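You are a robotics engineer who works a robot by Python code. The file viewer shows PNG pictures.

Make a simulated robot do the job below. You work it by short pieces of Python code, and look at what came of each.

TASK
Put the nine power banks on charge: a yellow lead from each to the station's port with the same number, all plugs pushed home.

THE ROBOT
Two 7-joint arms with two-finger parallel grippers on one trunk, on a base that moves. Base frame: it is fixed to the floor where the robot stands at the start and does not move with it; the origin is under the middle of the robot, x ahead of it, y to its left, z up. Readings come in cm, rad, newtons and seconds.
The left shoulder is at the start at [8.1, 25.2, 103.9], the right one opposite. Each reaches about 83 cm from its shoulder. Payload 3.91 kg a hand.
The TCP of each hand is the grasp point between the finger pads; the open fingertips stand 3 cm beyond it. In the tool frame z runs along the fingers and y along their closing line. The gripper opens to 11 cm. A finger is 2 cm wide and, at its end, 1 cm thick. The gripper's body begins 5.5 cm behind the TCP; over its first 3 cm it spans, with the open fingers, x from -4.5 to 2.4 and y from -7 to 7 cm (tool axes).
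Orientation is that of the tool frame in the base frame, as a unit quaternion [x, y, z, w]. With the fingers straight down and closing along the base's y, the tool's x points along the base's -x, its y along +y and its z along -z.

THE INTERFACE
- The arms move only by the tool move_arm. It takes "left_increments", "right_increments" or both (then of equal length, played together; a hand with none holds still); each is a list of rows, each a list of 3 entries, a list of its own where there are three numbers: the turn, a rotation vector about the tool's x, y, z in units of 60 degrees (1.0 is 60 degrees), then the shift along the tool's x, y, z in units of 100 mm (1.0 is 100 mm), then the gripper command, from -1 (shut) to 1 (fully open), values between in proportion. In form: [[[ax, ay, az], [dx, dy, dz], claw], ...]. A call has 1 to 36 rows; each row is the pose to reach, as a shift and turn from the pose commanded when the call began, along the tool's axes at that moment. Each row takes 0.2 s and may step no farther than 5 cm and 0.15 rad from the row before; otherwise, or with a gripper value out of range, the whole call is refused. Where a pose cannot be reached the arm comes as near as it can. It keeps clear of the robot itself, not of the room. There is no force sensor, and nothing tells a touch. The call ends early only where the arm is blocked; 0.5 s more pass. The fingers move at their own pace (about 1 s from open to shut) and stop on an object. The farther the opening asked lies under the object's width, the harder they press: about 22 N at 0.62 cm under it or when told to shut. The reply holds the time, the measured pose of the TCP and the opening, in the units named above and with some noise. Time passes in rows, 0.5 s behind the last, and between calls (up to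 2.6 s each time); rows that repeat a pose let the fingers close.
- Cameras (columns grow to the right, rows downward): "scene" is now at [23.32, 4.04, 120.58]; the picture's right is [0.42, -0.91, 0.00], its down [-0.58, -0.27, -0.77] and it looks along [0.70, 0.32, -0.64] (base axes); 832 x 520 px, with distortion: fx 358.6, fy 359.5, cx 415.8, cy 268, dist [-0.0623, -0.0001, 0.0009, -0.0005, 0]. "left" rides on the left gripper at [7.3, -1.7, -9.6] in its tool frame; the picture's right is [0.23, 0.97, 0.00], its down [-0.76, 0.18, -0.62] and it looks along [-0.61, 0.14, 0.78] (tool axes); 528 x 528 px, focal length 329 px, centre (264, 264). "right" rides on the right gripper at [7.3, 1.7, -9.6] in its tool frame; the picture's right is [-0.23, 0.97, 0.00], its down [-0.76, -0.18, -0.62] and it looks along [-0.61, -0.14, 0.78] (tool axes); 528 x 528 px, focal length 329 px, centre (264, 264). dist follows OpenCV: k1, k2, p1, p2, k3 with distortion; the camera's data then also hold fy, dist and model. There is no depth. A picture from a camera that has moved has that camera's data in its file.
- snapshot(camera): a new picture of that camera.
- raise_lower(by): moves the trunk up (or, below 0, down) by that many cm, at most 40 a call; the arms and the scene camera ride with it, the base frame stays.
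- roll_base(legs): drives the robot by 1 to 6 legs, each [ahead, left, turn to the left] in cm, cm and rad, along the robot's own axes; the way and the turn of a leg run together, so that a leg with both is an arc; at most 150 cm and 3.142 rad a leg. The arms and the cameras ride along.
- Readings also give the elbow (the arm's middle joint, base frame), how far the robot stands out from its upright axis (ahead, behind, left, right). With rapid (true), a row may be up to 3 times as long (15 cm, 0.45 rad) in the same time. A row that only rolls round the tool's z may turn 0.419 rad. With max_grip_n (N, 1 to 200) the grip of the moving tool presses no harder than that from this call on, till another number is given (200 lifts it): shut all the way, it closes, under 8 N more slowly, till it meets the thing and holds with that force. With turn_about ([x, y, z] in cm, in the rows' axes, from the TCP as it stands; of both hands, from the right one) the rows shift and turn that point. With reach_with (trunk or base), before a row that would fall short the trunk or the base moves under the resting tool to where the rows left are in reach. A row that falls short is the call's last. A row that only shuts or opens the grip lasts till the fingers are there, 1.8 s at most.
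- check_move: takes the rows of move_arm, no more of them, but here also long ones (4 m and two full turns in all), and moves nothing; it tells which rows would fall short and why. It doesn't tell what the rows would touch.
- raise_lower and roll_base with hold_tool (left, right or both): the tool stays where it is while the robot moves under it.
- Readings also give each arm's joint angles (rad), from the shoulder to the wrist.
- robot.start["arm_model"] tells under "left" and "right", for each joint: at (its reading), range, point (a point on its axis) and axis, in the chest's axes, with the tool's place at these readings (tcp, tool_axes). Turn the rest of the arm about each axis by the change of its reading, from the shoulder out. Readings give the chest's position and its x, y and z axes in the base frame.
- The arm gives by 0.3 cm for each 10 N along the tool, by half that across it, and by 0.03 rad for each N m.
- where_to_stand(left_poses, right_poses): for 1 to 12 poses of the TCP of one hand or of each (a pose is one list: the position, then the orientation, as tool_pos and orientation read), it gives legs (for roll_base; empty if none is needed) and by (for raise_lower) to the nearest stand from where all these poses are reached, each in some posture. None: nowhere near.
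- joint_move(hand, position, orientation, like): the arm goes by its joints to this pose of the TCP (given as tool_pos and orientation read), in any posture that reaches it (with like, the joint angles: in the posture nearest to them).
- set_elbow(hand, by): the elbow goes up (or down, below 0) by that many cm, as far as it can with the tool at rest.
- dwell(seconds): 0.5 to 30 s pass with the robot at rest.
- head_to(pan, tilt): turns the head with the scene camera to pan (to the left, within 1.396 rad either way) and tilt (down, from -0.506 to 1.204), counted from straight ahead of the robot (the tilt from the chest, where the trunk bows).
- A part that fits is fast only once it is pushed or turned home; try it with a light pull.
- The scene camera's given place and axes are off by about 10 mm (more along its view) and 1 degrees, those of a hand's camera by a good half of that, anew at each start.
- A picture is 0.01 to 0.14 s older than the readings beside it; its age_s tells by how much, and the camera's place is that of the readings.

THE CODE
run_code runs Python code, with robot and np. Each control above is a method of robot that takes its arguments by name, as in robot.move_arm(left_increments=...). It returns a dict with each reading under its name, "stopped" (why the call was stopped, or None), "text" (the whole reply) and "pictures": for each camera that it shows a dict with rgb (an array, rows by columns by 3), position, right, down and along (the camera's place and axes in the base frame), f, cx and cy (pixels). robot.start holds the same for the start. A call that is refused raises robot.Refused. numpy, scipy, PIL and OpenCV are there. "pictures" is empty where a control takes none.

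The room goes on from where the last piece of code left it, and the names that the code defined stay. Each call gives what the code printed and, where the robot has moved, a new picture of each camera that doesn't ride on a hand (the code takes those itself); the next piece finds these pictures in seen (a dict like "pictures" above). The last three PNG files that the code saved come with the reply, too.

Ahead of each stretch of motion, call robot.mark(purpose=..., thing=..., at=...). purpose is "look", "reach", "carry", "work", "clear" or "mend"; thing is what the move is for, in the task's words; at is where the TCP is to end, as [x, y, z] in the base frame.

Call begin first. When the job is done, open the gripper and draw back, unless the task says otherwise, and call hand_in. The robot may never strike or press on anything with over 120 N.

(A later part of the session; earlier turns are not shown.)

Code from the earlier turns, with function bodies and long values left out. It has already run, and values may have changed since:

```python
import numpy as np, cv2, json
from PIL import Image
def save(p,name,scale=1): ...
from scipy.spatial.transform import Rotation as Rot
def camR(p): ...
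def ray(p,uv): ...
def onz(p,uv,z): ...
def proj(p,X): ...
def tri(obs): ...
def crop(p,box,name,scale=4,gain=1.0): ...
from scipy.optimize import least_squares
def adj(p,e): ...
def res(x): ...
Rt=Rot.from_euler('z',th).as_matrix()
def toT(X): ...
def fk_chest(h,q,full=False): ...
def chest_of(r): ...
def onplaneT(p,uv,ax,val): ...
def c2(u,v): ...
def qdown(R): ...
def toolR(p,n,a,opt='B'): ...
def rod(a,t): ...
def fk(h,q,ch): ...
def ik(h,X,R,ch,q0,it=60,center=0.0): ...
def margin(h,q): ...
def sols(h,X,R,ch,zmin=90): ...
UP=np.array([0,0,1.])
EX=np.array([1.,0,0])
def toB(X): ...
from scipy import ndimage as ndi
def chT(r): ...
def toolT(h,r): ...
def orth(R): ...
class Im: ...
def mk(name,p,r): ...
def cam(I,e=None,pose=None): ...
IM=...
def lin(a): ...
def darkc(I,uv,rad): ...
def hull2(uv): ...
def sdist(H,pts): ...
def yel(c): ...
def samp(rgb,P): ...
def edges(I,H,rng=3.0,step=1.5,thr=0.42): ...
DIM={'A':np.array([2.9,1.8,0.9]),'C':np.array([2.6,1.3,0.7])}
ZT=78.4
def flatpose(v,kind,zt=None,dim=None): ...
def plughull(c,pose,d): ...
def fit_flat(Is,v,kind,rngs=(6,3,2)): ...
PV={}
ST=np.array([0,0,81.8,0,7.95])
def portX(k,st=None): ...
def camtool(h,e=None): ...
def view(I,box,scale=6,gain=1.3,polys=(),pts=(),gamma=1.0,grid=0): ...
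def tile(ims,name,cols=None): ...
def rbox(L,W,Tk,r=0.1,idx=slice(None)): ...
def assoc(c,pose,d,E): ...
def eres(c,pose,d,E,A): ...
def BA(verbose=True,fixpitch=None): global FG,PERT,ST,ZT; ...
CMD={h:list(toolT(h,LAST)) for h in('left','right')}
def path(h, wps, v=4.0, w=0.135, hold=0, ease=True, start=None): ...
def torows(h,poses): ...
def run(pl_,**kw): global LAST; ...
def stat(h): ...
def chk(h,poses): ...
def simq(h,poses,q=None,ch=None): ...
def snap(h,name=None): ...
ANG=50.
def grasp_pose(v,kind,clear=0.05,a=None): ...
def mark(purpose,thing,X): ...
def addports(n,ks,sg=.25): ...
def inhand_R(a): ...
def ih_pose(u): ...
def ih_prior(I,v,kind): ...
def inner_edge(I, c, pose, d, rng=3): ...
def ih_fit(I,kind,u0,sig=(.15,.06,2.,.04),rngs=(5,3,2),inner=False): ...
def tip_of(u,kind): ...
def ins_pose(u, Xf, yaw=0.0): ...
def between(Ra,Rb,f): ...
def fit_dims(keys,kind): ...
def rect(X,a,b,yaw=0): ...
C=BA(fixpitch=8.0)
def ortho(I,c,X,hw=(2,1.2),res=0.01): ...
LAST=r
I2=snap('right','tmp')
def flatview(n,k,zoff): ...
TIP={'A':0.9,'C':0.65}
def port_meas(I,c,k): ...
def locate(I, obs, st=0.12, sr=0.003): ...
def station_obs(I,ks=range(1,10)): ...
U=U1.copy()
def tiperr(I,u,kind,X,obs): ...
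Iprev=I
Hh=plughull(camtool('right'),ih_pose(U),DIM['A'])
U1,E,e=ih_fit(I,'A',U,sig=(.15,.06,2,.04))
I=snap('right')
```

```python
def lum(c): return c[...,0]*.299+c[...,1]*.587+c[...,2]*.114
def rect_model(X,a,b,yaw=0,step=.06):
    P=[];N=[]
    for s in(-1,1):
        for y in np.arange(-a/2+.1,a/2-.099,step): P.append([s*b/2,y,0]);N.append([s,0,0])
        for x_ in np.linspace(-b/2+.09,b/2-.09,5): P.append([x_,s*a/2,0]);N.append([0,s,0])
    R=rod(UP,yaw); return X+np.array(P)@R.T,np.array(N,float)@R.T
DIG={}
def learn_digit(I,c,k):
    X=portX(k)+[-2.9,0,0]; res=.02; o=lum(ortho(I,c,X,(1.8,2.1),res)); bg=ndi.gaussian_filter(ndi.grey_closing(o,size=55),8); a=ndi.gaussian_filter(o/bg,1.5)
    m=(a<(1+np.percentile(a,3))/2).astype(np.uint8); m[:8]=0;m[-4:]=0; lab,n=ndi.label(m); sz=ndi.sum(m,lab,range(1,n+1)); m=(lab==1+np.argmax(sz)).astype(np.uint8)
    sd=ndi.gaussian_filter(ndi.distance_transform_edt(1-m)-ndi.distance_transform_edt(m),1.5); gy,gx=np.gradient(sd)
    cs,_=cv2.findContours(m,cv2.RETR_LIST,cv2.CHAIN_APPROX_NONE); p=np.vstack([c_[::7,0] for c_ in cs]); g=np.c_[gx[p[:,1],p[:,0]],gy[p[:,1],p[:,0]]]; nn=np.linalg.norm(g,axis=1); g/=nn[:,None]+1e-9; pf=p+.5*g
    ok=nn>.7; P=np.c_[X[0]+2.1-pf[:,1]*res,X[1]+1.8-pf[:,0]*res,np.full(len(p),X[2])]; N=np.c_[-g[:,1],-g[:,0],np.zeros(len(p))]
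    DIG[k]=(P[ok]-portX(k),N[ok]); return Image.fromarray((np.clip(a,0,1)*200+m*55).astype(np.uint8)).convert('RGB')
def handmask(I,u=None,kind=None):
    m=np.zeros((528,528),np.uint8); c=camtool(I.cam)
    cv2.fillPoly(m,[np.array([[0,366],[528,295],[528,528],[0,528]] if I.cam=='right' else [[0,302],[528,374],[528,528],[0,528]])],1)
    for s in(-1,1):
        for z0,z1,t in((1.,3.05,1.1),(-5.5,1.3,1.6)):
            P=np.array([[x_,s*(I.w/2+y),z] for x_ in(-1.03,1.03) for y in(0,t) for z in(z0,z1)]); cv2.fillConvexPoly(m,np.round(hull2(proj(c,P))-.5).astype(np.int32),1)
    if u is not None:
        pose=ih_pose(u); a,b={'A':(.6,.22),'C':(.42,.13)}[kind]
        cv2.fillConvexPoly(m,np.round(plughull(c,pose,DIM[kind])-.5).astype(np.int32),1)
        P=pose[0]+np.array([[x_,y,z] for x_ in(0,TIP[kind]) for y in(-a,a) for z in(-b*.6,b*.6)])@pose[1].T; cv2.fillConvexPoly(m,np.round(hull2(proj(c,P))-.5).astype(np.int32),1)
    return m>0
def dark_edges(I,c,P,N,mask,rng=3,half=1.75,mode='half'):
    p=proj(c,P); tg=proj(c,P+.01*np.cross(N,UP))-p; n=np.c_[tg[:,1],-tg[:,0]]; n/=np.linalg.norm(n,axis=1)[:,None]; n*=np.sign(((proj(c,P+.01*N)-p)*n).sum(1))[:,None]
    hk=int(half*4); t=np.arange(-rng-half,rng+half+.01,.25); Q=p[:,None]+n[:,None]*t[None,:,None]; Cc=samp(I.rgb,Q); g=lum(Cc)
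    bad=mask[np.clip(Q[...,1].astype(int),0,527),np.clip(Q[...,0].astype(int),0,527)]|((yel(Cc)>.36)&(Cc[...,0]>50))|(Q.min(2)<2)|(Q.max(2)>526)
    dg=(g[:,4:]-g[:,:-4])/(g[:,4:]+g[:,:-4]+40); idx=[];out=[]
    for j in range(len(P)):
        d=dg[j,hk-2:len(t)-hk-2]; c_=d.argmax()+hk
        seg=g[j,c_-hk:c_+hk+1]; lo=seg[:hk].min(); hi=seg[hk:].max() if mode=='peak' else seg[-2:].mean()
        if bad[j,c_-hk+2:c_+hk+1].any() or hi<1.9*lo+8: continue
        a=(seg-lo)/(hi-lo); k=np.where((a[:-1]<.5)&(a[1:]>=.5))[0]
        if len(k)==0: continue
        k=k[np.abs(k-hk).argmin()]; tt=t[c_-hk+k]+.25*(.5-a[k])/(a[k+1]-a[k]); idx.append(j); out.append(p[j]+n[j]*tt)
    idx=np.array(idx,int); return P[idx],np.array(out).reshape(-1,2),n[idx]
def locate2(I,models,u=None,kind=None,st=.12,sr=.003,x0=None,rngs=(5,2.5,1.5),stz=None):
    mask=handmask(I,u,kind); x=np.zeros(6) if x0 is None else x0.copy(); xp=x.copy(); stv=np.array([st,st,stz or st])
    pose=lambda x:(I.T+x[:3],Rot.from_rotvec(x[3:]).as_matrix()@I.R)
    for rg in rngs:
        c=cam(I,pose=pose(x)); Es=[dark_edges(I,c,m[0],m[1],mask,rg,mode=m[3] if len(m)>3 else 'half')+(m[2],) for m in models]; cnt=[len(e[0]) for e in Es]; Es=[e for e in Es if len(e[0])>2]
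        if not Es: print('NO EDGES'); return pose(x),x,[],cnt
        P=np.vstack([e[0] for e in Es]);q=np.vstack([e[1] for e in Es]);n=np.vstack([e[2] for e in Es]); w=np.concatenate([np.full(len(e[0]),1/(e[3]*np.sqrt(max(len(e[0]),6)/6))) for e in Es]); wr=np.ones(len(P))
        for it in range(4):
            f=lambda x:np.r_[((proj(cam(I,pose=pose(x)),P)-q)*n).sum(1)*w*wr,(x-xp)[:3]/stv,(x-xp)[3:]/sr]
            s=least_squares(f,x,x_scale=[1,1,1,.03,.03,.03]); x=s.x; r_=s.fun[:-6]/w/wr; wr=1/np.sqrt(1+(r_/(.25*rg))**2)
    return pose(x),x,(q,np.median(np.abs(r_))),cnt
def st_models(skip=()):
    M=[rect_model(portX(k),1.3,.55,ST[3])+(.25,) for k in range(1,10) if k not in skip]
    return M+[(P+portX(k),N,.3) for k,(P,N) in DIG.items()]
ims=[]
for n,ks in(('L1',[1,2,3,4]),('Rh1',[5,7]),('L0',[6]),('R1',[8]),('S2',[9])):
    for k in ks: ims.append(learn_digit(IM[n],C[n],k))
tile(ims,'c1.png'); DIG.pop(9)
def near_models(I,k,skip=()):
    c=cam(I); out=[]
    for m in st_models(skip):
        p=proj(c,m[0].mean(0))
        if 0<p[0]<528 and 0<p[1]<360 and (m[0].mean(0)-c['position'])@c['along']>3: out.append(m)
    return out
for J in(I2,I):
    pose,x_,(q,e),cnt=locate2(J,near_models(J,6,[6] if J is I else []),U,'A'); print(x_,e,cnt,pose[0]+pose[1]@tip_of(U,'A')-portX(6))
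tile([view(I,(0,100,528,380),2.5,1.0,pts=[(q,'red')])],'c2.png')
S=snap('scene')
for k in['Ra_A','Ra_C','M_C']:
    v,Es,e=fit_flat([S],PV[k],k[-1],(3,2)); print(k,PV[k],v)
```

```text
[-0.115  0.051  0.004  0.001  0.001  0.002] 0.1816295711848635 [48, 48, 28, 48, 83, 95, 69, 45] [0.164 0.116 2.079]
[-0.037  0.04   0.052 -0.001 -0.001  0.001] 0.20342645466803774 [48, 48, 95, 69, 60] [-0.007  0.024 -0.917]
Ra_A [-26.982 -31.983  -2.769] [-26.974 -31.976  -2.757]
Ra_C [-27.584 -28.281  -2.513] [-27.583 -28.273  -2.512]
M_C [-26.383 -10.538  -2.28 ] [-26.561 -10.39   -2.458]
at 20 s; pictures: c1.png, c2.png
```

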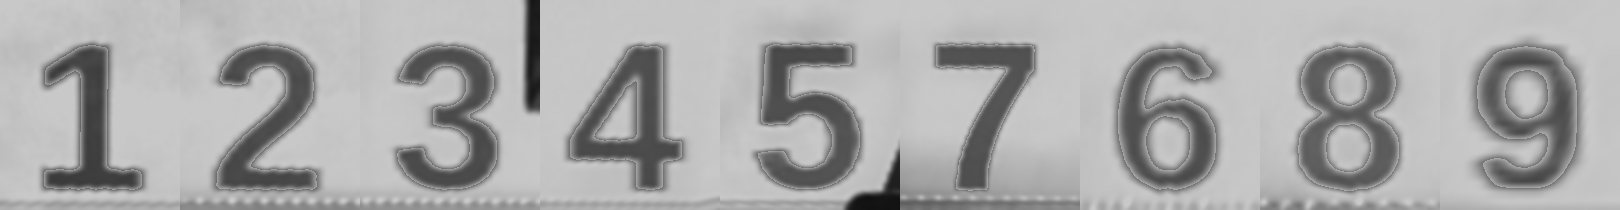

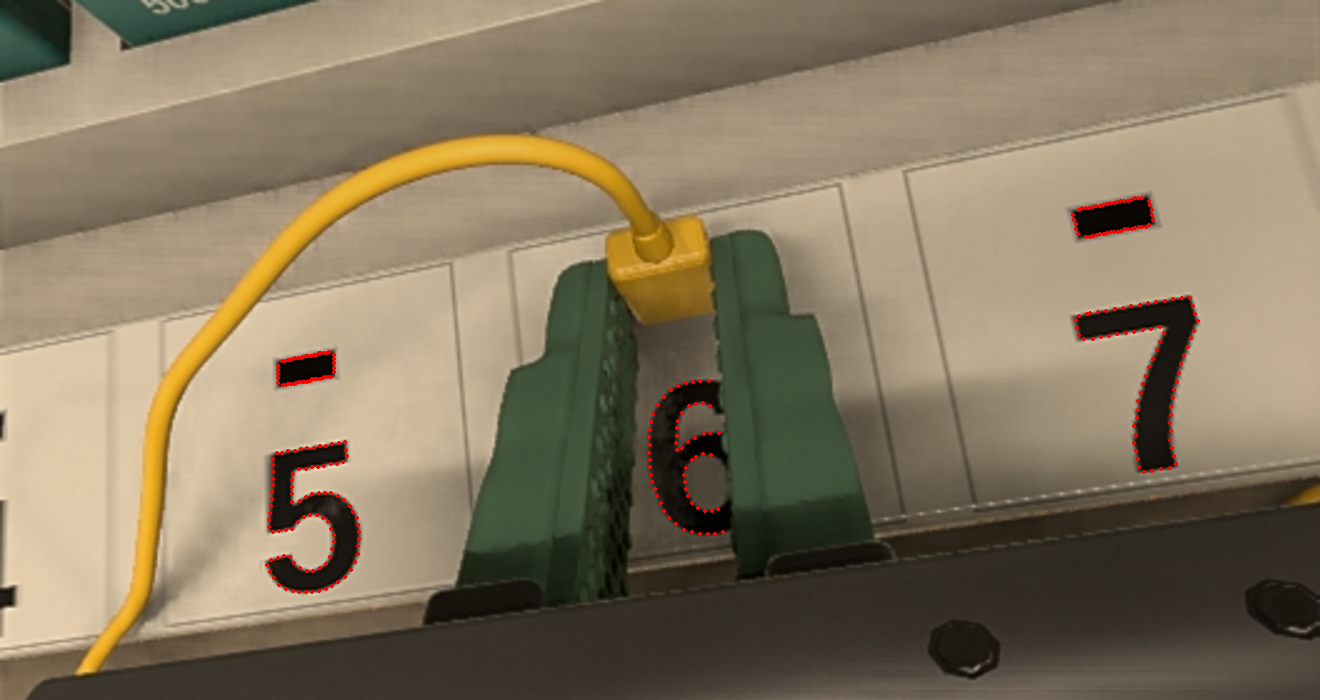

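```python
def release(h,thing,w=3.0,back=4.5,up=1.0):
    X,R=CMD[h]; Xe=X-back*R[:,2]+[0,0,up]; mark('clear',thing,Xe)
    first=[(X-[0,0,.1],R,w)]
    return run({h:first+path(h,[(X-2.2*R[:,2]+[0,0,.2],R,w),(Xe,R,w)],v=2.8,start=(X,R,w))})
def pregrasp(v,kind,a=None):
    Xg,Rg=grasp_pose(v,kind,a=a); return Xg+np.array([0,0,2.5])-1.2*Rg[:,2],Rg
def show_sim(h,ps,step=4):
    o=simq(h,ps); Q=np.array([a[0] for a in o]); print('rows',len(ps),'max err',round(max(a[1] for a in o),4),'min margin',round(min(margin(h,q) for q in Q),2),'max dq',np.abs(np.diff(Q,axis=0)).max().round(2) if len(Q)>1 else 0,'end q',Q[-1].round(2),'el',o[-1][2][3].round(0),'wr',o[-1][2][5].round(0),'|',chk(h,ps))
def look_plug(h,key,name=None,rngs=(8,4,2)):
    I=snap(h,name); kind=key[-1]; v,Es,e=fit_flat([I],PV[key],kind,rngs); print(key,'prior',PV[key],'hand',v,'rms',round(e,2),len(Es[0]))
    H=plughull(cam(I),flatpose(PV[key],kind),DIM[kind]); H2=plughull(cam(I),flatpose(v,kind),DIM[kind]); c=H2.mean(0)
    tile([view(I,(0,0,528,380),1.3,1.2),view(I,(c[0]-42,c[1]-41,c[0]+42,c[1]+41),6,1.2,polys=[(H,'red'),(H2,'cyan')],grid=10)],'c1.png'); return I,v
release('right','large plug in port 6')
Xp,Rg=pregrasp(PV['Ra_A'],'A'); X0,R0_=CMD['right']
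ps=path('right',[((X0+Xp)/2+[0,0,2.5],between(R0_,Rg,.55),3.2),(Xp,Rg,3.2)]); show_sim('right',ps)
I=snap('right'); save(I.rgb,'c2.png',1.5)
```

```text
right t 21.7 fk [-5.45 -8.37 88.59] fk-cmd [-0.05  0.12  0.09] read-cmd [ 0.09 -0.05 -0.05] rot [0.003 0.    0.005] w 3.0 q [ 2.52  0.41 -2.06  2.13 -2.36  1.31  1.95] el [-22. -36. 114.]
rows 14 max err 0.0 min margin 0.17 max dq 0.15 end q [ 2.4   0.9  -2.02  1.97 -1.11  1.83  0.65] el [-30. -50. 108.] wr [-12. -26.  99.] | every row is in reach
at 22 s; pictures: scene, c2.png
```

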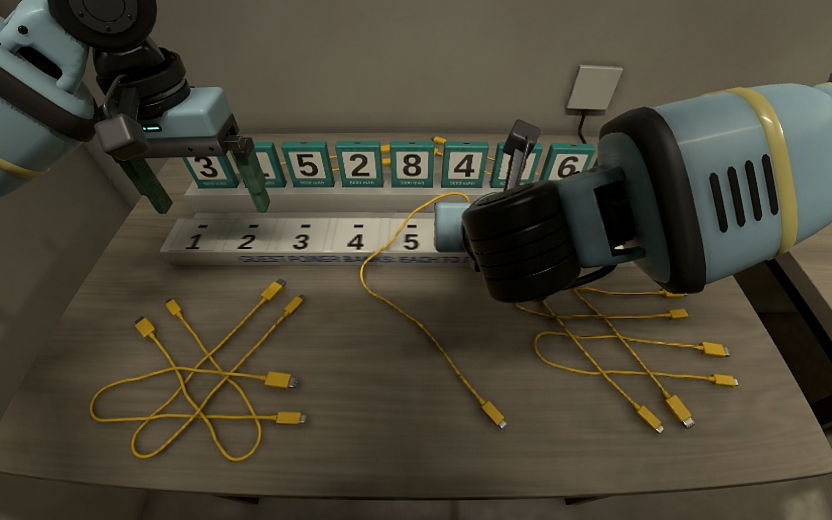

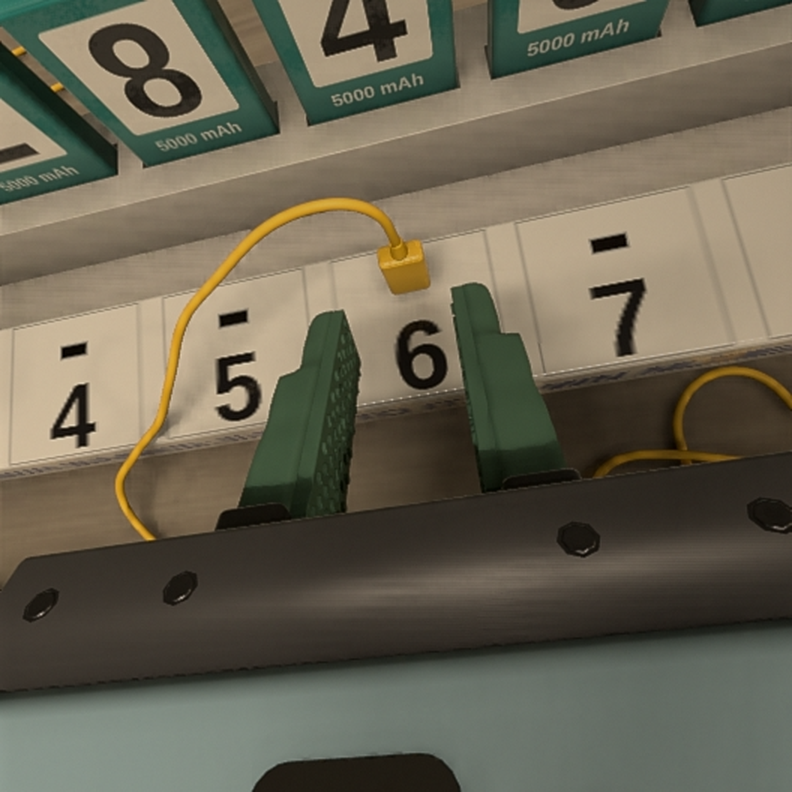

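```python
mark('reach','large plug of the lead for number 7',grasp_pose(PV['Ra_A'],'A')[0])
r=run({'right':ps}); I,v=look_plug('right','Ra_A','Rg3')
```

```text
right t 24.9 fk [-23.23 -30.5   84.38] fk-cmd [ 0.04  0.03 -0.11] read-cmd [-0.02  0.12 -0.01] rot [ 0.003  0.001 -0.003] w 3.17 q [ 2.48  0.87 -2.14  1.97 -1.08  1.76  0.62] el [-29. -49. 110.]
Ra_A prior [-26.982 -31.983  -2.769] hand [-26.824 -32.006  -2.76 ] rms 0.52 76
at 25 s; pictures: scene, c1.png
```

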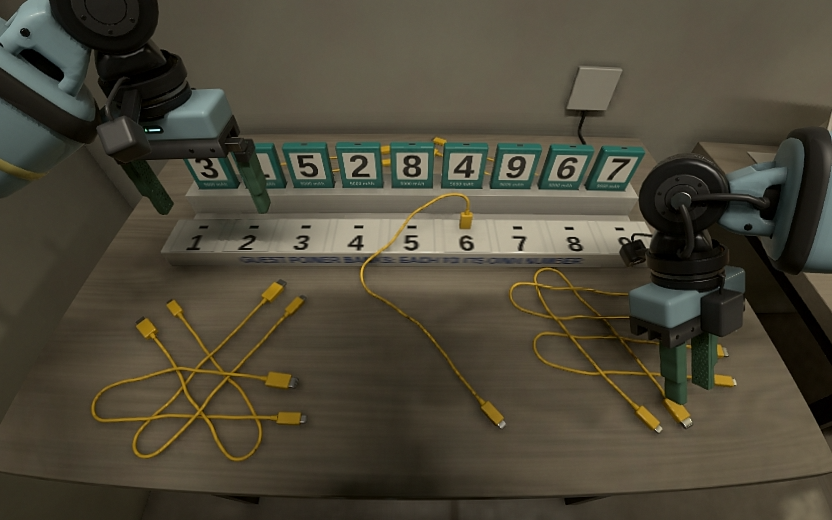

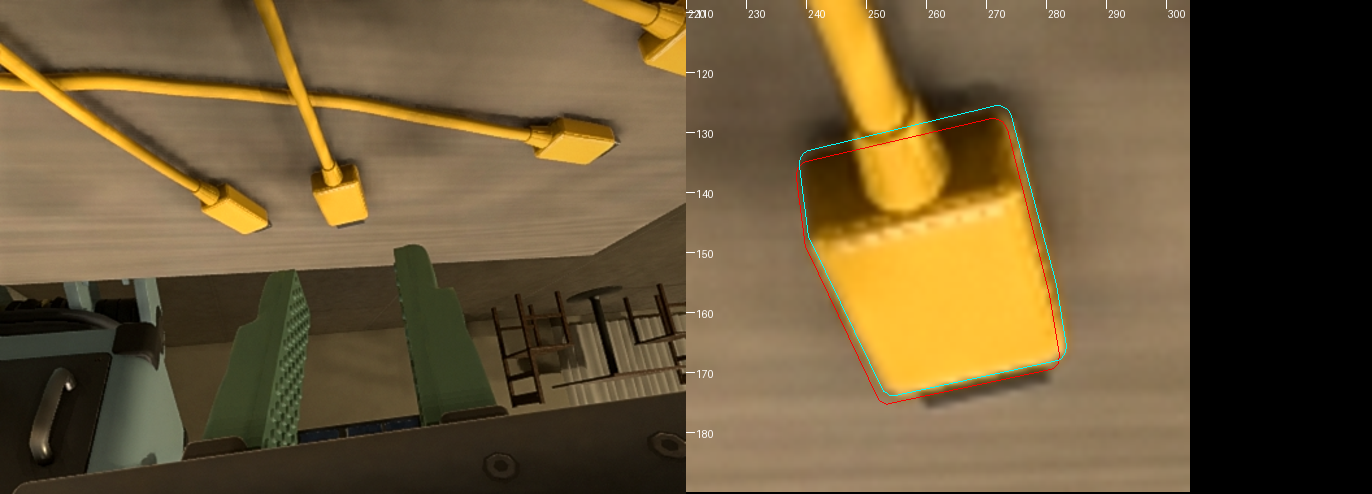

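```python
def fit_rel(I,v0,kind,sig=(.1,.15,.04,.1),rngs=(8,4,2)):
    # v=(x,y,yaw,dz): plug pose in the frame of the joint model; prior along p, across, yaw, height
    v0=np.r_[v0[:3],0.]; v=v0.copy(); c=cam(I); d=DIM[kind]; p=np.array([np.cos(v0[2]),np.sin(v0[2])]); B=np.array([p,[-p[1],p[0]]])
    for rg in rngs:
        for it in range(2):
            pose=flatpose(v,kind,ZT+v[3])
            if it==0: E=edges(I,plughull(c,pose,d),rg,1.0)
            A=assoc(c,pose,d,E); sc=.4*np.sqrt(max(len(E),8)/8)
            f=lambda x:np.r_[eres(c,flatpose(x,kind,ZT+x[3]),d,E,A)/sc,B@(x-v0)[:2]/sig[:2],(x[2]-v0[2])/sig[2],x[3]/sig[3]]
            s=least_squares(f,v,loss='soft_l1',f_scale=1.); v=s.x
    return v,E,np.median(np.abs(s.fun[:-4]))*sc
def look_plug(h,key,name=None,I=None,**kw):
    I=I or snap(h,name); kind=key[-1]; v,E,e=fit_rel(I,PV[key],kind,**kw); print(key,'prior',PV[key],'hand',v,'med',round(e,2),len(E))
    H=plughull(cam(I),flatpose(PV[key],kind),DIM[kind]); H2=plughull(cam(I),flatpose(v,kind,ZT+v[3]),DIM[kind]); c=H2.mean(0)
    tile([view(I,(0,0,528,380),1.1,1.2),view(I,(c[0]-50,c[1]-40,c[0]+50,c[1]+40),5,1.2,polys=[(H,'red'),(H2,'cyan')],grid=10)],'c1.png'); return I,v
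HOLD={}
def grasp(h,v,kind,clear=.06,a=None):
    Xg,Rg=grasp_pose(v,kind,clear+v[3],a); off=toolT(h,LAST)[0]-CMD[h][0]; Xg=Xg-.5*off
    ps=path(h,[(Xg+[0,0,.9]-.25*Rg[:,2],Rg,None),(Xg,Rg,None)],v=1.8)
    run({h:ps+[(Xg,Rg,0.)]}); I=snap(h)
    X,R=flatpose(v,kind,ZT+v[3]); x=inhand_R(ANG).T@(I.R.T@(X-I.T)); p=I.R.T@R[:,0]; u=np.array([x[0],x[2],np.degrees(np.arctan2(-p[0],p[2])),0.])
    HOLD[h]=dict(u=u,kind=kind,I=I); print('in hand',u,'lateral',round(x[1],2)); return I
def carry(h,Xf,yaw,thing,lift=3.,mid=(-1,0,5),f=.6,go=True,wps=None,hover=None):
    u=HOLD[h]['u']; X0,R0_=CMD[h]; hv=TIP[HOLD[h]['kind']]+1.5 if hover is None else hover
    Xh,Rh=ins_pose(u,Xf+[0.1,0,hv],yaw)
    ps=path(h,(wps(X0,R0_,Xh,Rh) if wps else [(X0+[0,0,lift],R0_,None),((X0+Xh)/2+mid,between(R0_,Rh,f),None)])+[(Xh,Rh,None)],v=3.5,w=.125); show_sim(h,ps)
    if go: mark('carry',thing,ins_pose(u,Xf,yaw)[0]); run({h:ps})
    return ps
def measure(h,X,models,yaw=0,refit=True,pic=True,slot=(1.3,.55),**kw):
    I=snap(h); H=HOLD[h]; kind=H['kind']
    if refit:
        u,E,e=ih_fit(I,kind,H['u'],sig=(.06,.12,1.5,.04)); print('u',u.round(3),'change',(u-H['u']).round(3),'med',round(e,2),len(E))
        if refit==True: H['u']=u
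    u=H['u']; pose,x_,res,cnt=locate2(I,models(I),u,kind,**kw); d=pose[0]+pose[1]@tip_of(u,kind)-X; Rp=pose[1]@ih_pose(u)[1]
    print('corr',x_.round(3),'med',round(res[1],2) if res else None,cnt,'\n  TIP-PORT',d.round(3),'axis',Rp[:,0].round(3),'yaw',round(np.arctan2(-Rp[1,2],-Rp[0,2])-yaw,3))
    H['d']=d;H['pose']=pose;H['x']=x_;H['Il']=I
    if pic:
        Hh=plughull(camtool(h),ih_pose(u),DIM[kind]); c=Hh.mean(0); pp=[(res[0],'red')] if res else []
        tile([view(I,(0,0,528,380),1.15,1.0,pts=pp),view(I,(c[0]-42,c[1]-32,c[0]+42,c[1]+42),6,1.25,gamma=.85,polys=[(Hh,'cyan'),(proj(cam(I,pose=pose),rect(X,*slot,yaw)),'red')],grid=10)],'c1.png')
    return d
def nudge(h,dv,v=.9,R=None): return run({h:path(h,[(CMD[h][0]+np.asarray(dv),R,None)],v=v)})
I,v=look_plug('right','Ra_A',I=I)
grasp('right',v,'A')
assert 1.5<LAST['right_width']<1.75
carry('right',portX(7),ST[3],'large plug of lead 7 to station port 7')
d=measure('right',portX(7),lambda I:near_models(I,7,[6]),ST[3])
```

```text
Ra_A prior [-26.982 -31.983  -2.769] hand [-26.908 -32.03   -2.759  -0.047] med 0.32 111
right t 26.5 fk [-24.06 -30.78  81.19] fk-cmd [-0.11  0.06  0.1 ] read-cmd [0.03 0.07 0.02] rot [ 0.002 -0.    -0.003] w 1.58 q [ 2.45  0.86 -2.2   1.98 -1.13  1.69  0.61] el [-29. -49. 109.]
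in hand [ 3.111 -2.757 50.055  0.   ] lateral 0.11
rows 16 max err 0.0 min margin 0.19 max dq 0.16 end q [ 2.18  0.74 -1.74  2.11 -2.53  1.34  1.56] el [-25. -46. 104.] wr [-17. -16.  99.] | every row is in reach
right t 30.3 fk [ -1.95 -16.34  86.86] fk-cmd [ 0.1   0.11 -0.08] read-cmd [ 0.02 -0.04  0.1 ] rot [ 0.    -0.005  0.003] w 1.58 q [ 2.38  0.69 -1.99  2.11 -2.5   1.23  1.72] el [-25. -44. 109.]
u [ 3.25  -2.662 49.816  0.008] change [ 0.139  0.095 -0.239  0.008] med 0.3 99
corr [-0.16  -0.081  0.173 -0.002  0.001 -0.003] med 0.22 [48, 20, 48, 95, 37, 90, 96] 
  TIP-PORT [-0.035  0.014  1.467] axis [ 0.008 -0.001 -1.   ] yaw -0.0
at 30 s; pictures: scene, c1.png
```

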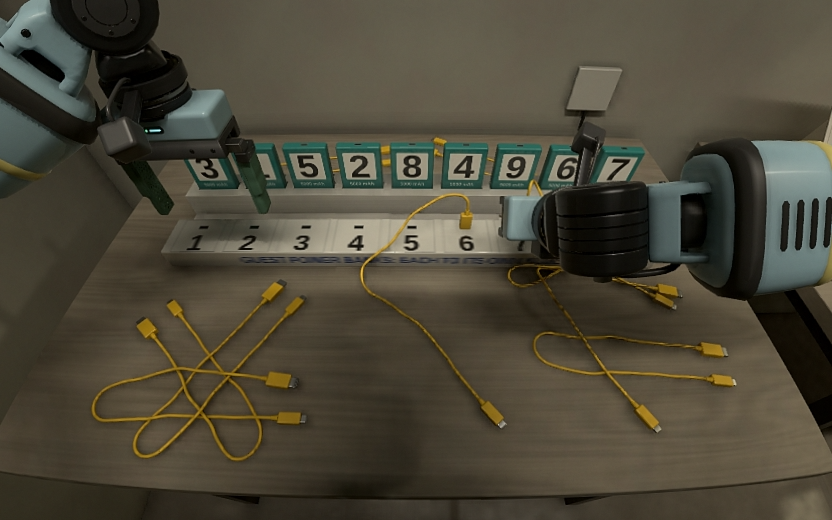

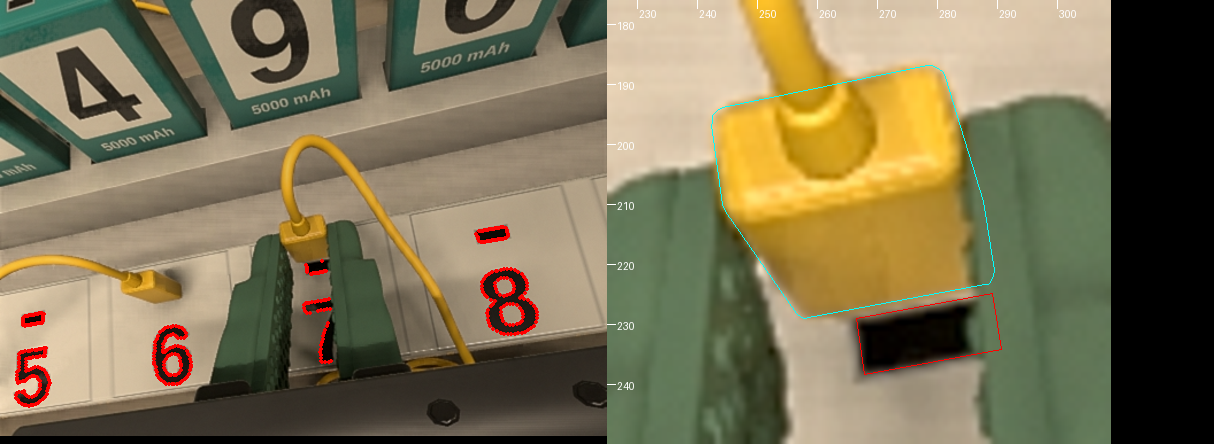

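```python
nudge('right',-d+[0,0,.2])
d=measure('right',portX(7),lambda I:near_models(I,7,[6]),ST[3])
```

```text
right t 31.2 fk [ -1.98 -16.36  85.43] fk-cmd [ 0.04  0.1  -0.24] read-cmd [0.04 0.14 0.05] rot [-0.001 -0.001  0.001] w 1.58 q [ 2.34  0.68 -2.    2.1  -2.53  1.23  1.73] el [-24. -44. 108.]
u [ 3.264 -2.675 49.652  0.008] change [ 0.014 -0.013 -0.164  0.   ] med 0.28 99
corr [-0.124  0.011  0.277 -0.002 -0.    -0.001] med 0.21 [43, 15, 48, 62, 46, 90, 96] 
  TIP-PORT [-0.023  0.078  0.118] axis [ 0.008 -0.003 -1.   ] yaw -0.0
at 31 s; pictures: scene, c1.png
```

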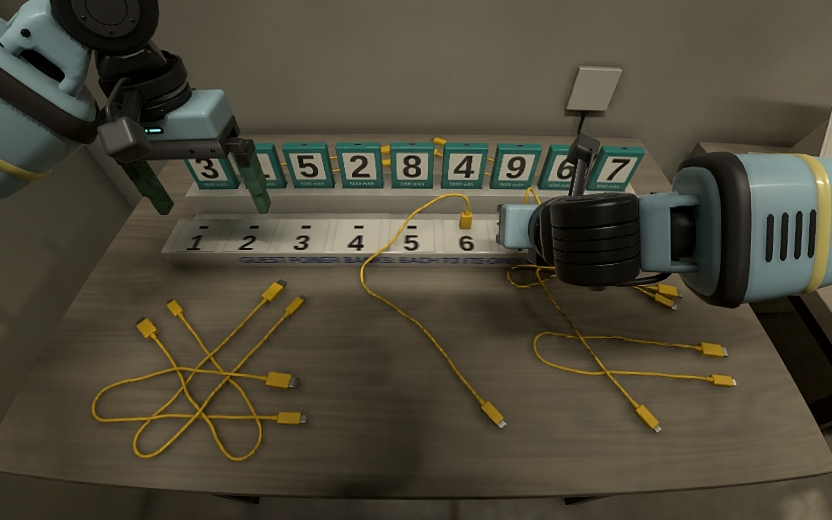

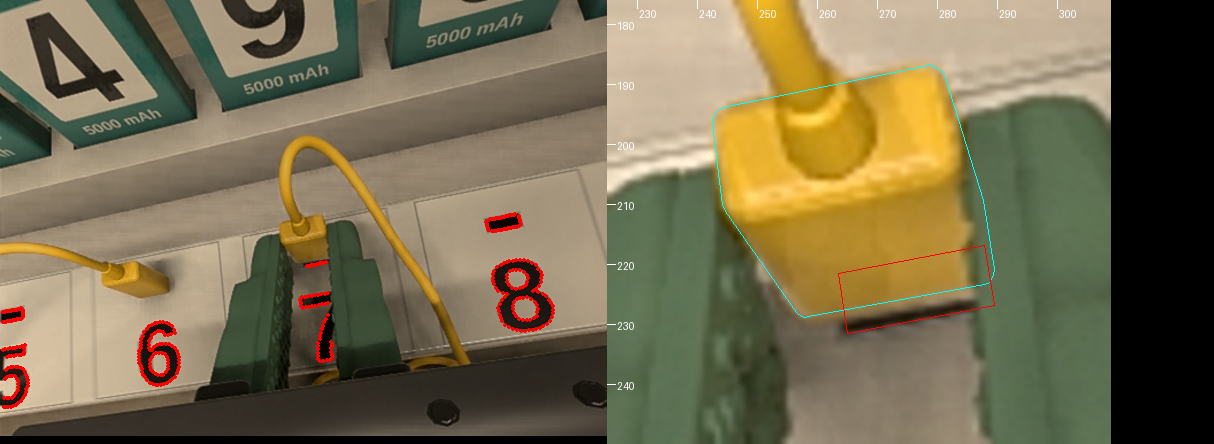

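```python
def toolT(h,r):
    T,RR,_,_=fk(h,r[h+'_joint angles'],chT(r)); RR=orth(RR); Tr=toT(r[h+'_tool_pos']); Rr=Rt.T@Rot.from_quat(r[h+'_orientation']).as_matrix()
    return .2*T+.8*Tr,between(RR,Rr,.5)
def stat(h):
    T,R=toolT(h,LAST)
    print(h,'t',LAST['time_s'],'at',T.round(2),'lag',(T-CMD[h][0]).round(2),'rot',Rot.from_matrix(R@CMD[h][1].T).as_rotvec().round(3),'w',LAST[h+'_width'],'q',np.round(LAST[h+'_joint angles'],2))
def push(h,d,depth,gain=.8,v=.4):
    X,R=CMD[h]; lat=-gain*np.array([d[0],d[1],0]); dz=d[2]+depth
    ps=[(X+lat-[0,0,min(max(d[2],0)*.6,.12)],R,0.)]; ps+=path(h,[(X+lat-[0,0,dz],R,0.)],v=v,ease=False,start=ps[0]); return run({h:ps})
mods=lambda I:near_models(I,7,[6,7])
mark('work','large plug of lead 7 into station port 7',ins_pose(HOLD['right']['u'],portX(7),ST[3])[0])
push('right',d,.8); d=measure('right',portX(7),mods,ST[3],refit='show')
if d[2]<-.25:
    nudge('right',[0,0,-.85],v=.45); d=measure('right',portX(7),mods,ST[3],refit='show')
```

```text
right t 32.2 at [ -2.07 -16.54  85.21] lag [-0.07 -0.01  0.46] rot [-0.001 -0.014 -0.   ] w 1.58 q [ 2.33  0.68 -2.    2.1  -2.56  1.23  1.74]
u [ 3.276 -2.617 51.139  0.   ] change [ 0.012  0.058  1.487 -0.008] med 0.3 89
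corr [-0.08   0.128  0.024 -0.002  0.001 -0.001] med 0.21 [24, 48, 51, 90, 96] 
  TIP-PORT [-0.018  0.014 -0.322] axis [ 0.02  -0.003 -1.   ] yaw -0.001
right t 33.1 at [ -2.14 -16.26  84.74] lag [-0.15  0.27  0.83] rot [ 0.    -0.019  0.001] w 1.58 q [ 2.31  0.68 -2.    2.1  -2.58  1.23  1.75]
u [ 3.276 -2.66  50.073  0.002] change [ 0.013  0.015  0.421 -0.006] med 0.26 92
corr [-0.023 -0.131  0.003 -0.002  0.    -0.001] med 0.24 [48, 50, 90, 96] 
  TIP-PORT [-0.012  0.044 -0.801] axis [ 0.026 -0.001 -1.   ] yaw -0.001
at 33 s; pictures: scene, c1.png
```

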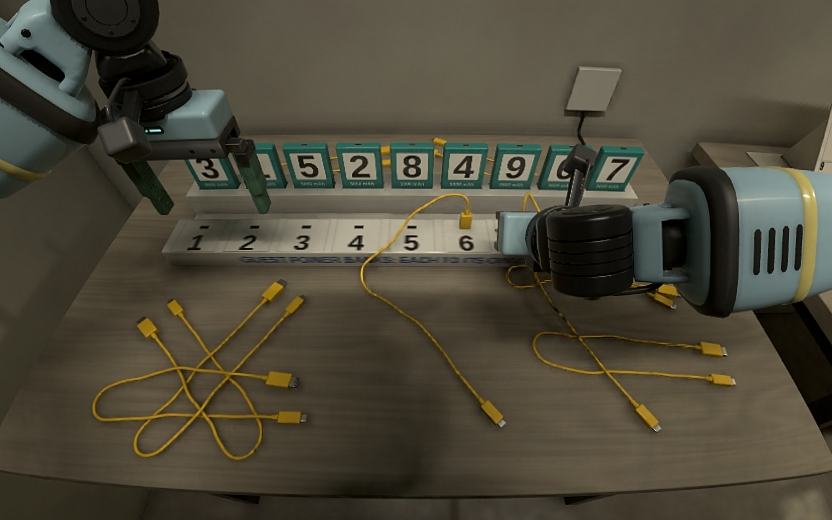

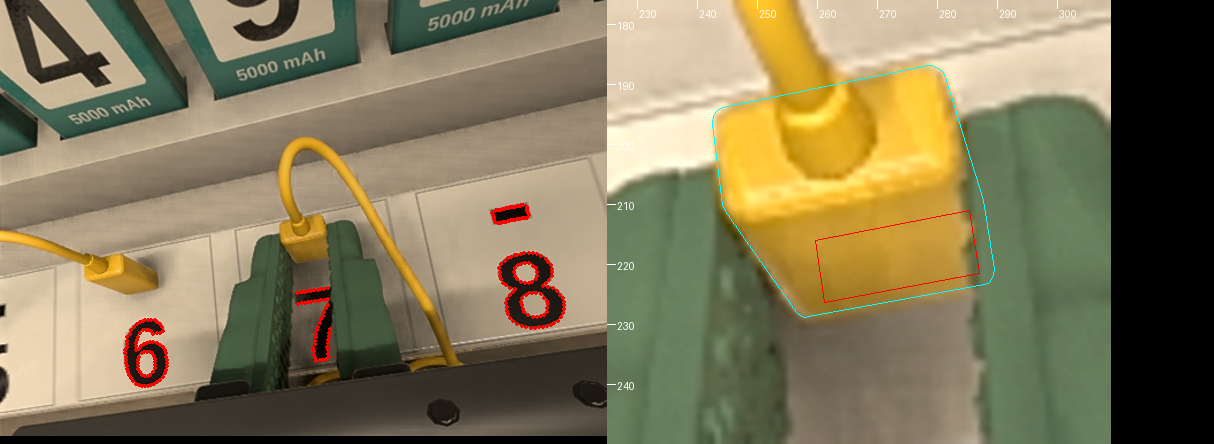

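```python
nudge('right',[0,0,-.22],v=.45); d2=measure('right',portX(7),mods,ST[3],refit='show',pic=False)
if d2[2]>d[2]-.04:
    lag=HOLD['right']['pose'][0][2]-CMD['right'][0][2]; print('lag',lag)
    nudge('right',[0,0,lag+.1],v=.6); d=measure('right',portX(7),mods,ST[3],refit='show')
```

```text
right t 33.7 at [ -2.13 -16.28  84.64] lag [-0.14  0.24  0.96] rot [ 0.003 -0.023  0.   ] w 1.58 q [ 2.33  0.68 -2.02  2.1  -2.58  1.23  1.76]
u [ 3.273 -2.651 50.358 -0.001] change [ 0.009  0.024  0.707 -0.009] med 0.22 90
corr [-0.038 -0.124  0.073 -0.001  0.    -0.   ] med 0.24 [48, 50, 90, 96] 
  TIP-PORT [-0.002  0.041 -0.817] axis [ 0.03   0.001 -1.   ] yaw 0.0
lag 1.0293766216255449
right t 34.7 at [ -2.03 -16.35  84.71] lag [-0.04  0.18 -0.11] rot [-0.001 -0.    -0.   ] w 1.58 q [ 2.34  0.68 -2.01  2.1  -2.55  1.22  1.74]
u [ 3.275 -2.653 50.213  0.001] change [ 0.011  0.022  0.561 -0.007] med 0.21 93
corr [-0.055 -0.051  0.077 -0.001  0.     0.001] med 0.23 [48, 50, 90, 96] 
  TIP-PORT [-0.012  0.038 -0.81 ] axis [ 0.007 -0.002 -1.   ] yaw 0.001
at 35 s; pictures: scene, c1.png
```

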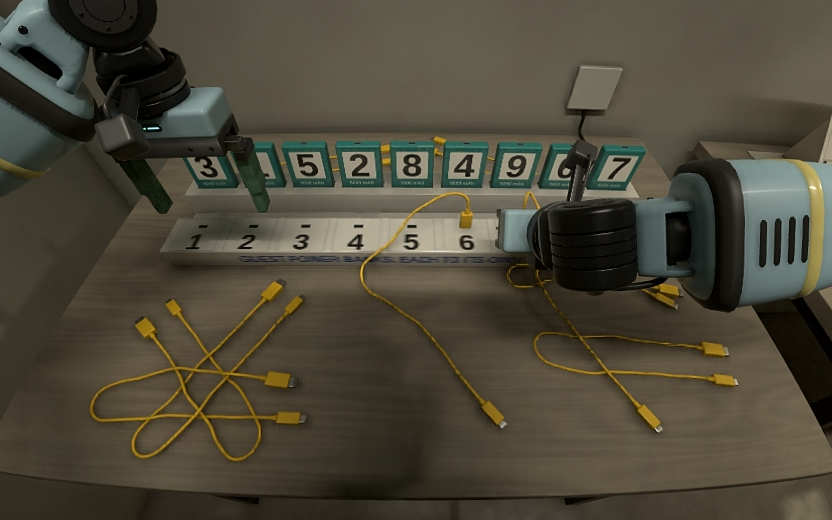

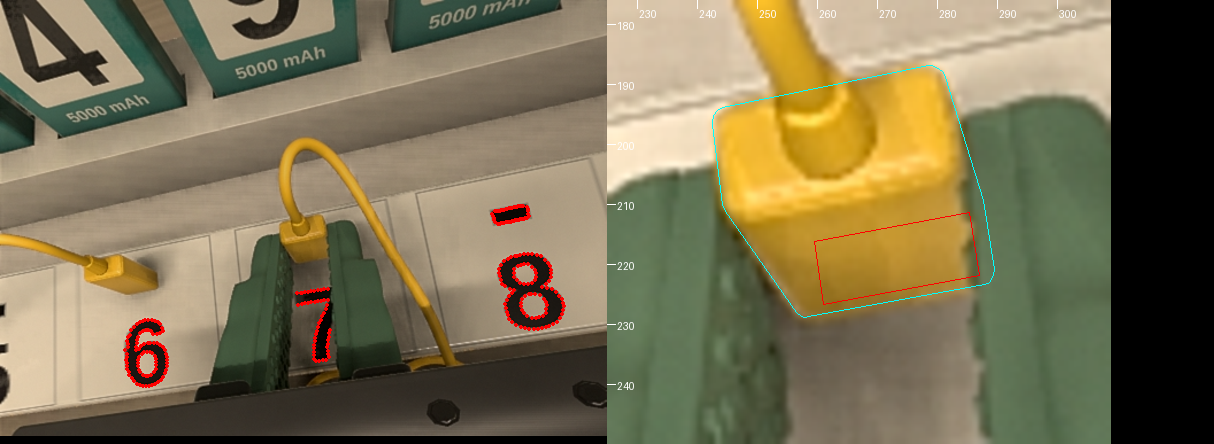

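```python
def seated(I,pose,X,kind,yaw=0,pic=None,rngs=(4,2)):
    c=cam(I,pose=pose) if pose is not None else cam(I); n=rod(UP,yaw)@(-EX); Rw=np.stack([-UP,np.cross(n,-UP),n],1); x=np.zeros(3); d=DIM[kind]
    for rg in rngs:
        E=edges(I,plughull(c,(X+x,Rw),d),rg,1.0); A=assoc(c,(X+x,Rw),d,E)
        s=least_squares(lambda x:np.r_[eres(c,(X+x,Rw),d,E,A)/(.3*np.sqrt(len(E)/8)),x[:2]/.02],x,loss='soft_l1',f_scale=.5); x=s.x
    H=plughull(c,(X,Rw),d); m=H.mean(0); s_=max(np.ptp(H,axis=0))*.8
    return x,view(I,(m[0]-s_,m[1]-s_,m[0]+s_,m[1]+s_),180/s_,1.2,polys=[(H,'cyan')])
print('seat 6',seated(HOLD['right']['Il'],HOLD['right']['pose'],portX(6),'A',ST[3])[0])
release('right','large plug in port 7')
I=snap('right'); pose,x_,res,cnt=locate2(I,near_models(I,7,[6,7])); print(x_,cnt)
for k in(6,7): print('seat',k,seated(I,pose,portX(k),'A',ST[3])[0])
S=snap('scene'); tile([view(I,(0,0,528,380),1.4,1.1),view(S,(490,240,760,440),3.5,1.3)],'c1.png')
```

```text
seat 6 [-0.003  0.038  0.041]
right t 36.3 at [ -5.48 -16.49  88.83] lag [-0.03  0.02  0.12] rot [-0.     0.001  0.001] w 2.98 q [ 2.42  0.72 -1.97  2.24 -2.46  1.31  1.74]
[ 0.014  0.068  0.026 -0.002 -0.    -0.   ] [48, 48, 95, 69, 90, 96]
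seat 6 [0.004 0.025 0.017]
seat 7 [ 0.012  0.04  -0.003]
at 36 s; pictures: scene, c1.png
```

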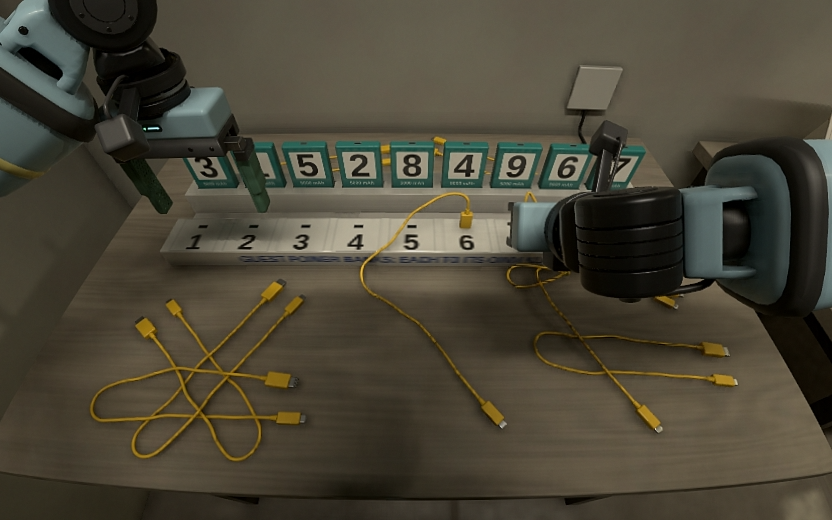

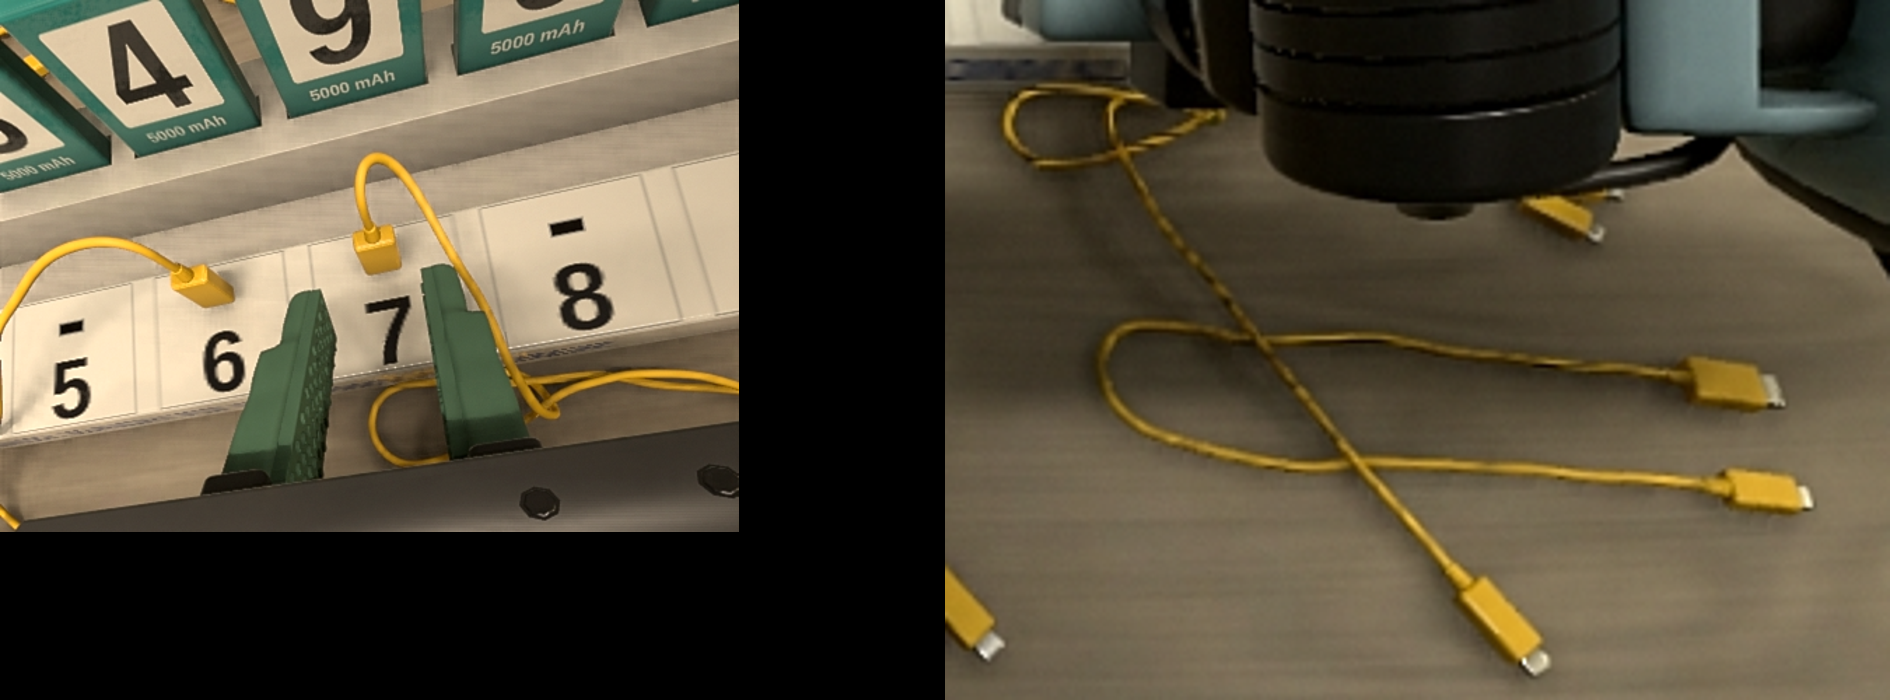

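```python
cm=[(510,377),(470,356),(430,323),(404,305),(385,289),(370,284),(358,291),(356,303),(364,319),(378,330),(410,350),(445,377),(482,403)]
P=np.array([onz(cam(IM['S1']),uv,78.25) for uv in [(500,375)]+cm[1:]]); print('lead length',np.linalg.norm(np.diff(P,axis=0),axis=1).sum())
def refresh(S,keys):
    for k in keys:
        v,Es,e=fit_flat([S],PV[k],k[-1],(4,2,2)); print(k,PV[k],'->',v,round(e,2),len(Es[0])); PV[k]=v
refresh(S,['Rc_A','Rc_C','Ra_C','M_C'])
def reach(h,key,thing,mid=(0,0,2.5),f=.55,w=None,a=None,go=True,wps=None):
    kind=key[-1]; w=w or {'A':3.2,'C':2.8}[kind]; Xp,Rg=pregrasp(PV[key],kind,a); X0,R0_=CMD[h]
    ps=path(h,(wps(X0,R0_,Xp,Rg) if wps else [((X0+Xp)/2+mid,between(R0_,Rg,f),w)])+[(Xp,Rg,w)]); show_sim(h,ps)
    if go: mark('reach',thing,grasp_pose(PV[key],kind,a=a)[0]); run({h:ps})
    return ps
ps=reach('right','Rc_A','',go=False)
```

```text
lead length 46.60386884066666
Rc_A [-18.632 -41.113  -1.74 ] -> [-18.599 -41.081  -1.725] 0.27 44
Rc_C [-22.758 -40.4    -1.741] -> [-22.719 -40.403  -1.716] 0.28 38
Ra_C [-27.584 -28.281  -2.513] -> [-27.603 -28.196  -2.619] 0.31 43
M_C [-26.383 -10.538  -2.28 ] -> [-26.553 -10.394  -2.457] 0.3 42
rows 17 max err 0.0 min margin 0.12 max dq 0.18 end q [ 2.5   0.91 -2.14  2.14 -1.72  1.89 -0.25] el [-30. -50. 110.] wr [-16. -25.  99.] | every row is in reach
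at 36 s; pictures: scene
```

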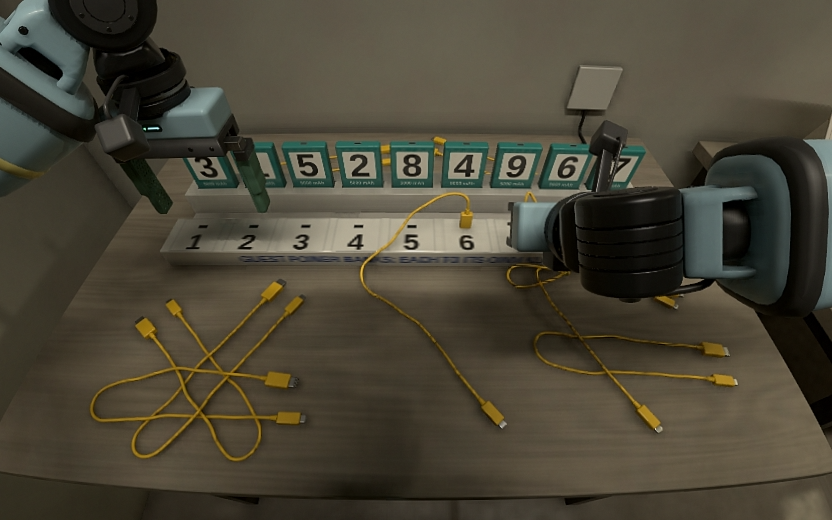

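```python
mark('reach','large plug of the lead for number 8',grasp_pose(PV['Rc_A'],'A')[0]); run({'right':ps})
I,v=look_plug('right','Rc_A','Rg4'); S=snap('scene')
tile([view(I,(380,40,528,200),5,1.2,grid=20),view(S,(500,240,720,340),4,1.3,grid=20)],'c2.png')
```

```text
right t 40.0 at [-17.92 -36.98  84.41] lag [ 0.07  0.17 -0.08] rot [ 0.003 -0.    -0.002] w 3.19 q [ 2.57  0.88 -2.24  2.13 -1.69  1.82 -0.24]
Rc_A prior [-18.599 -41.081  -1.725] hand [-18.574 -41.071  -1.743  -0.035] med 0.15 94
at 40 s; pictures: scene, c1.png, c2.png
```

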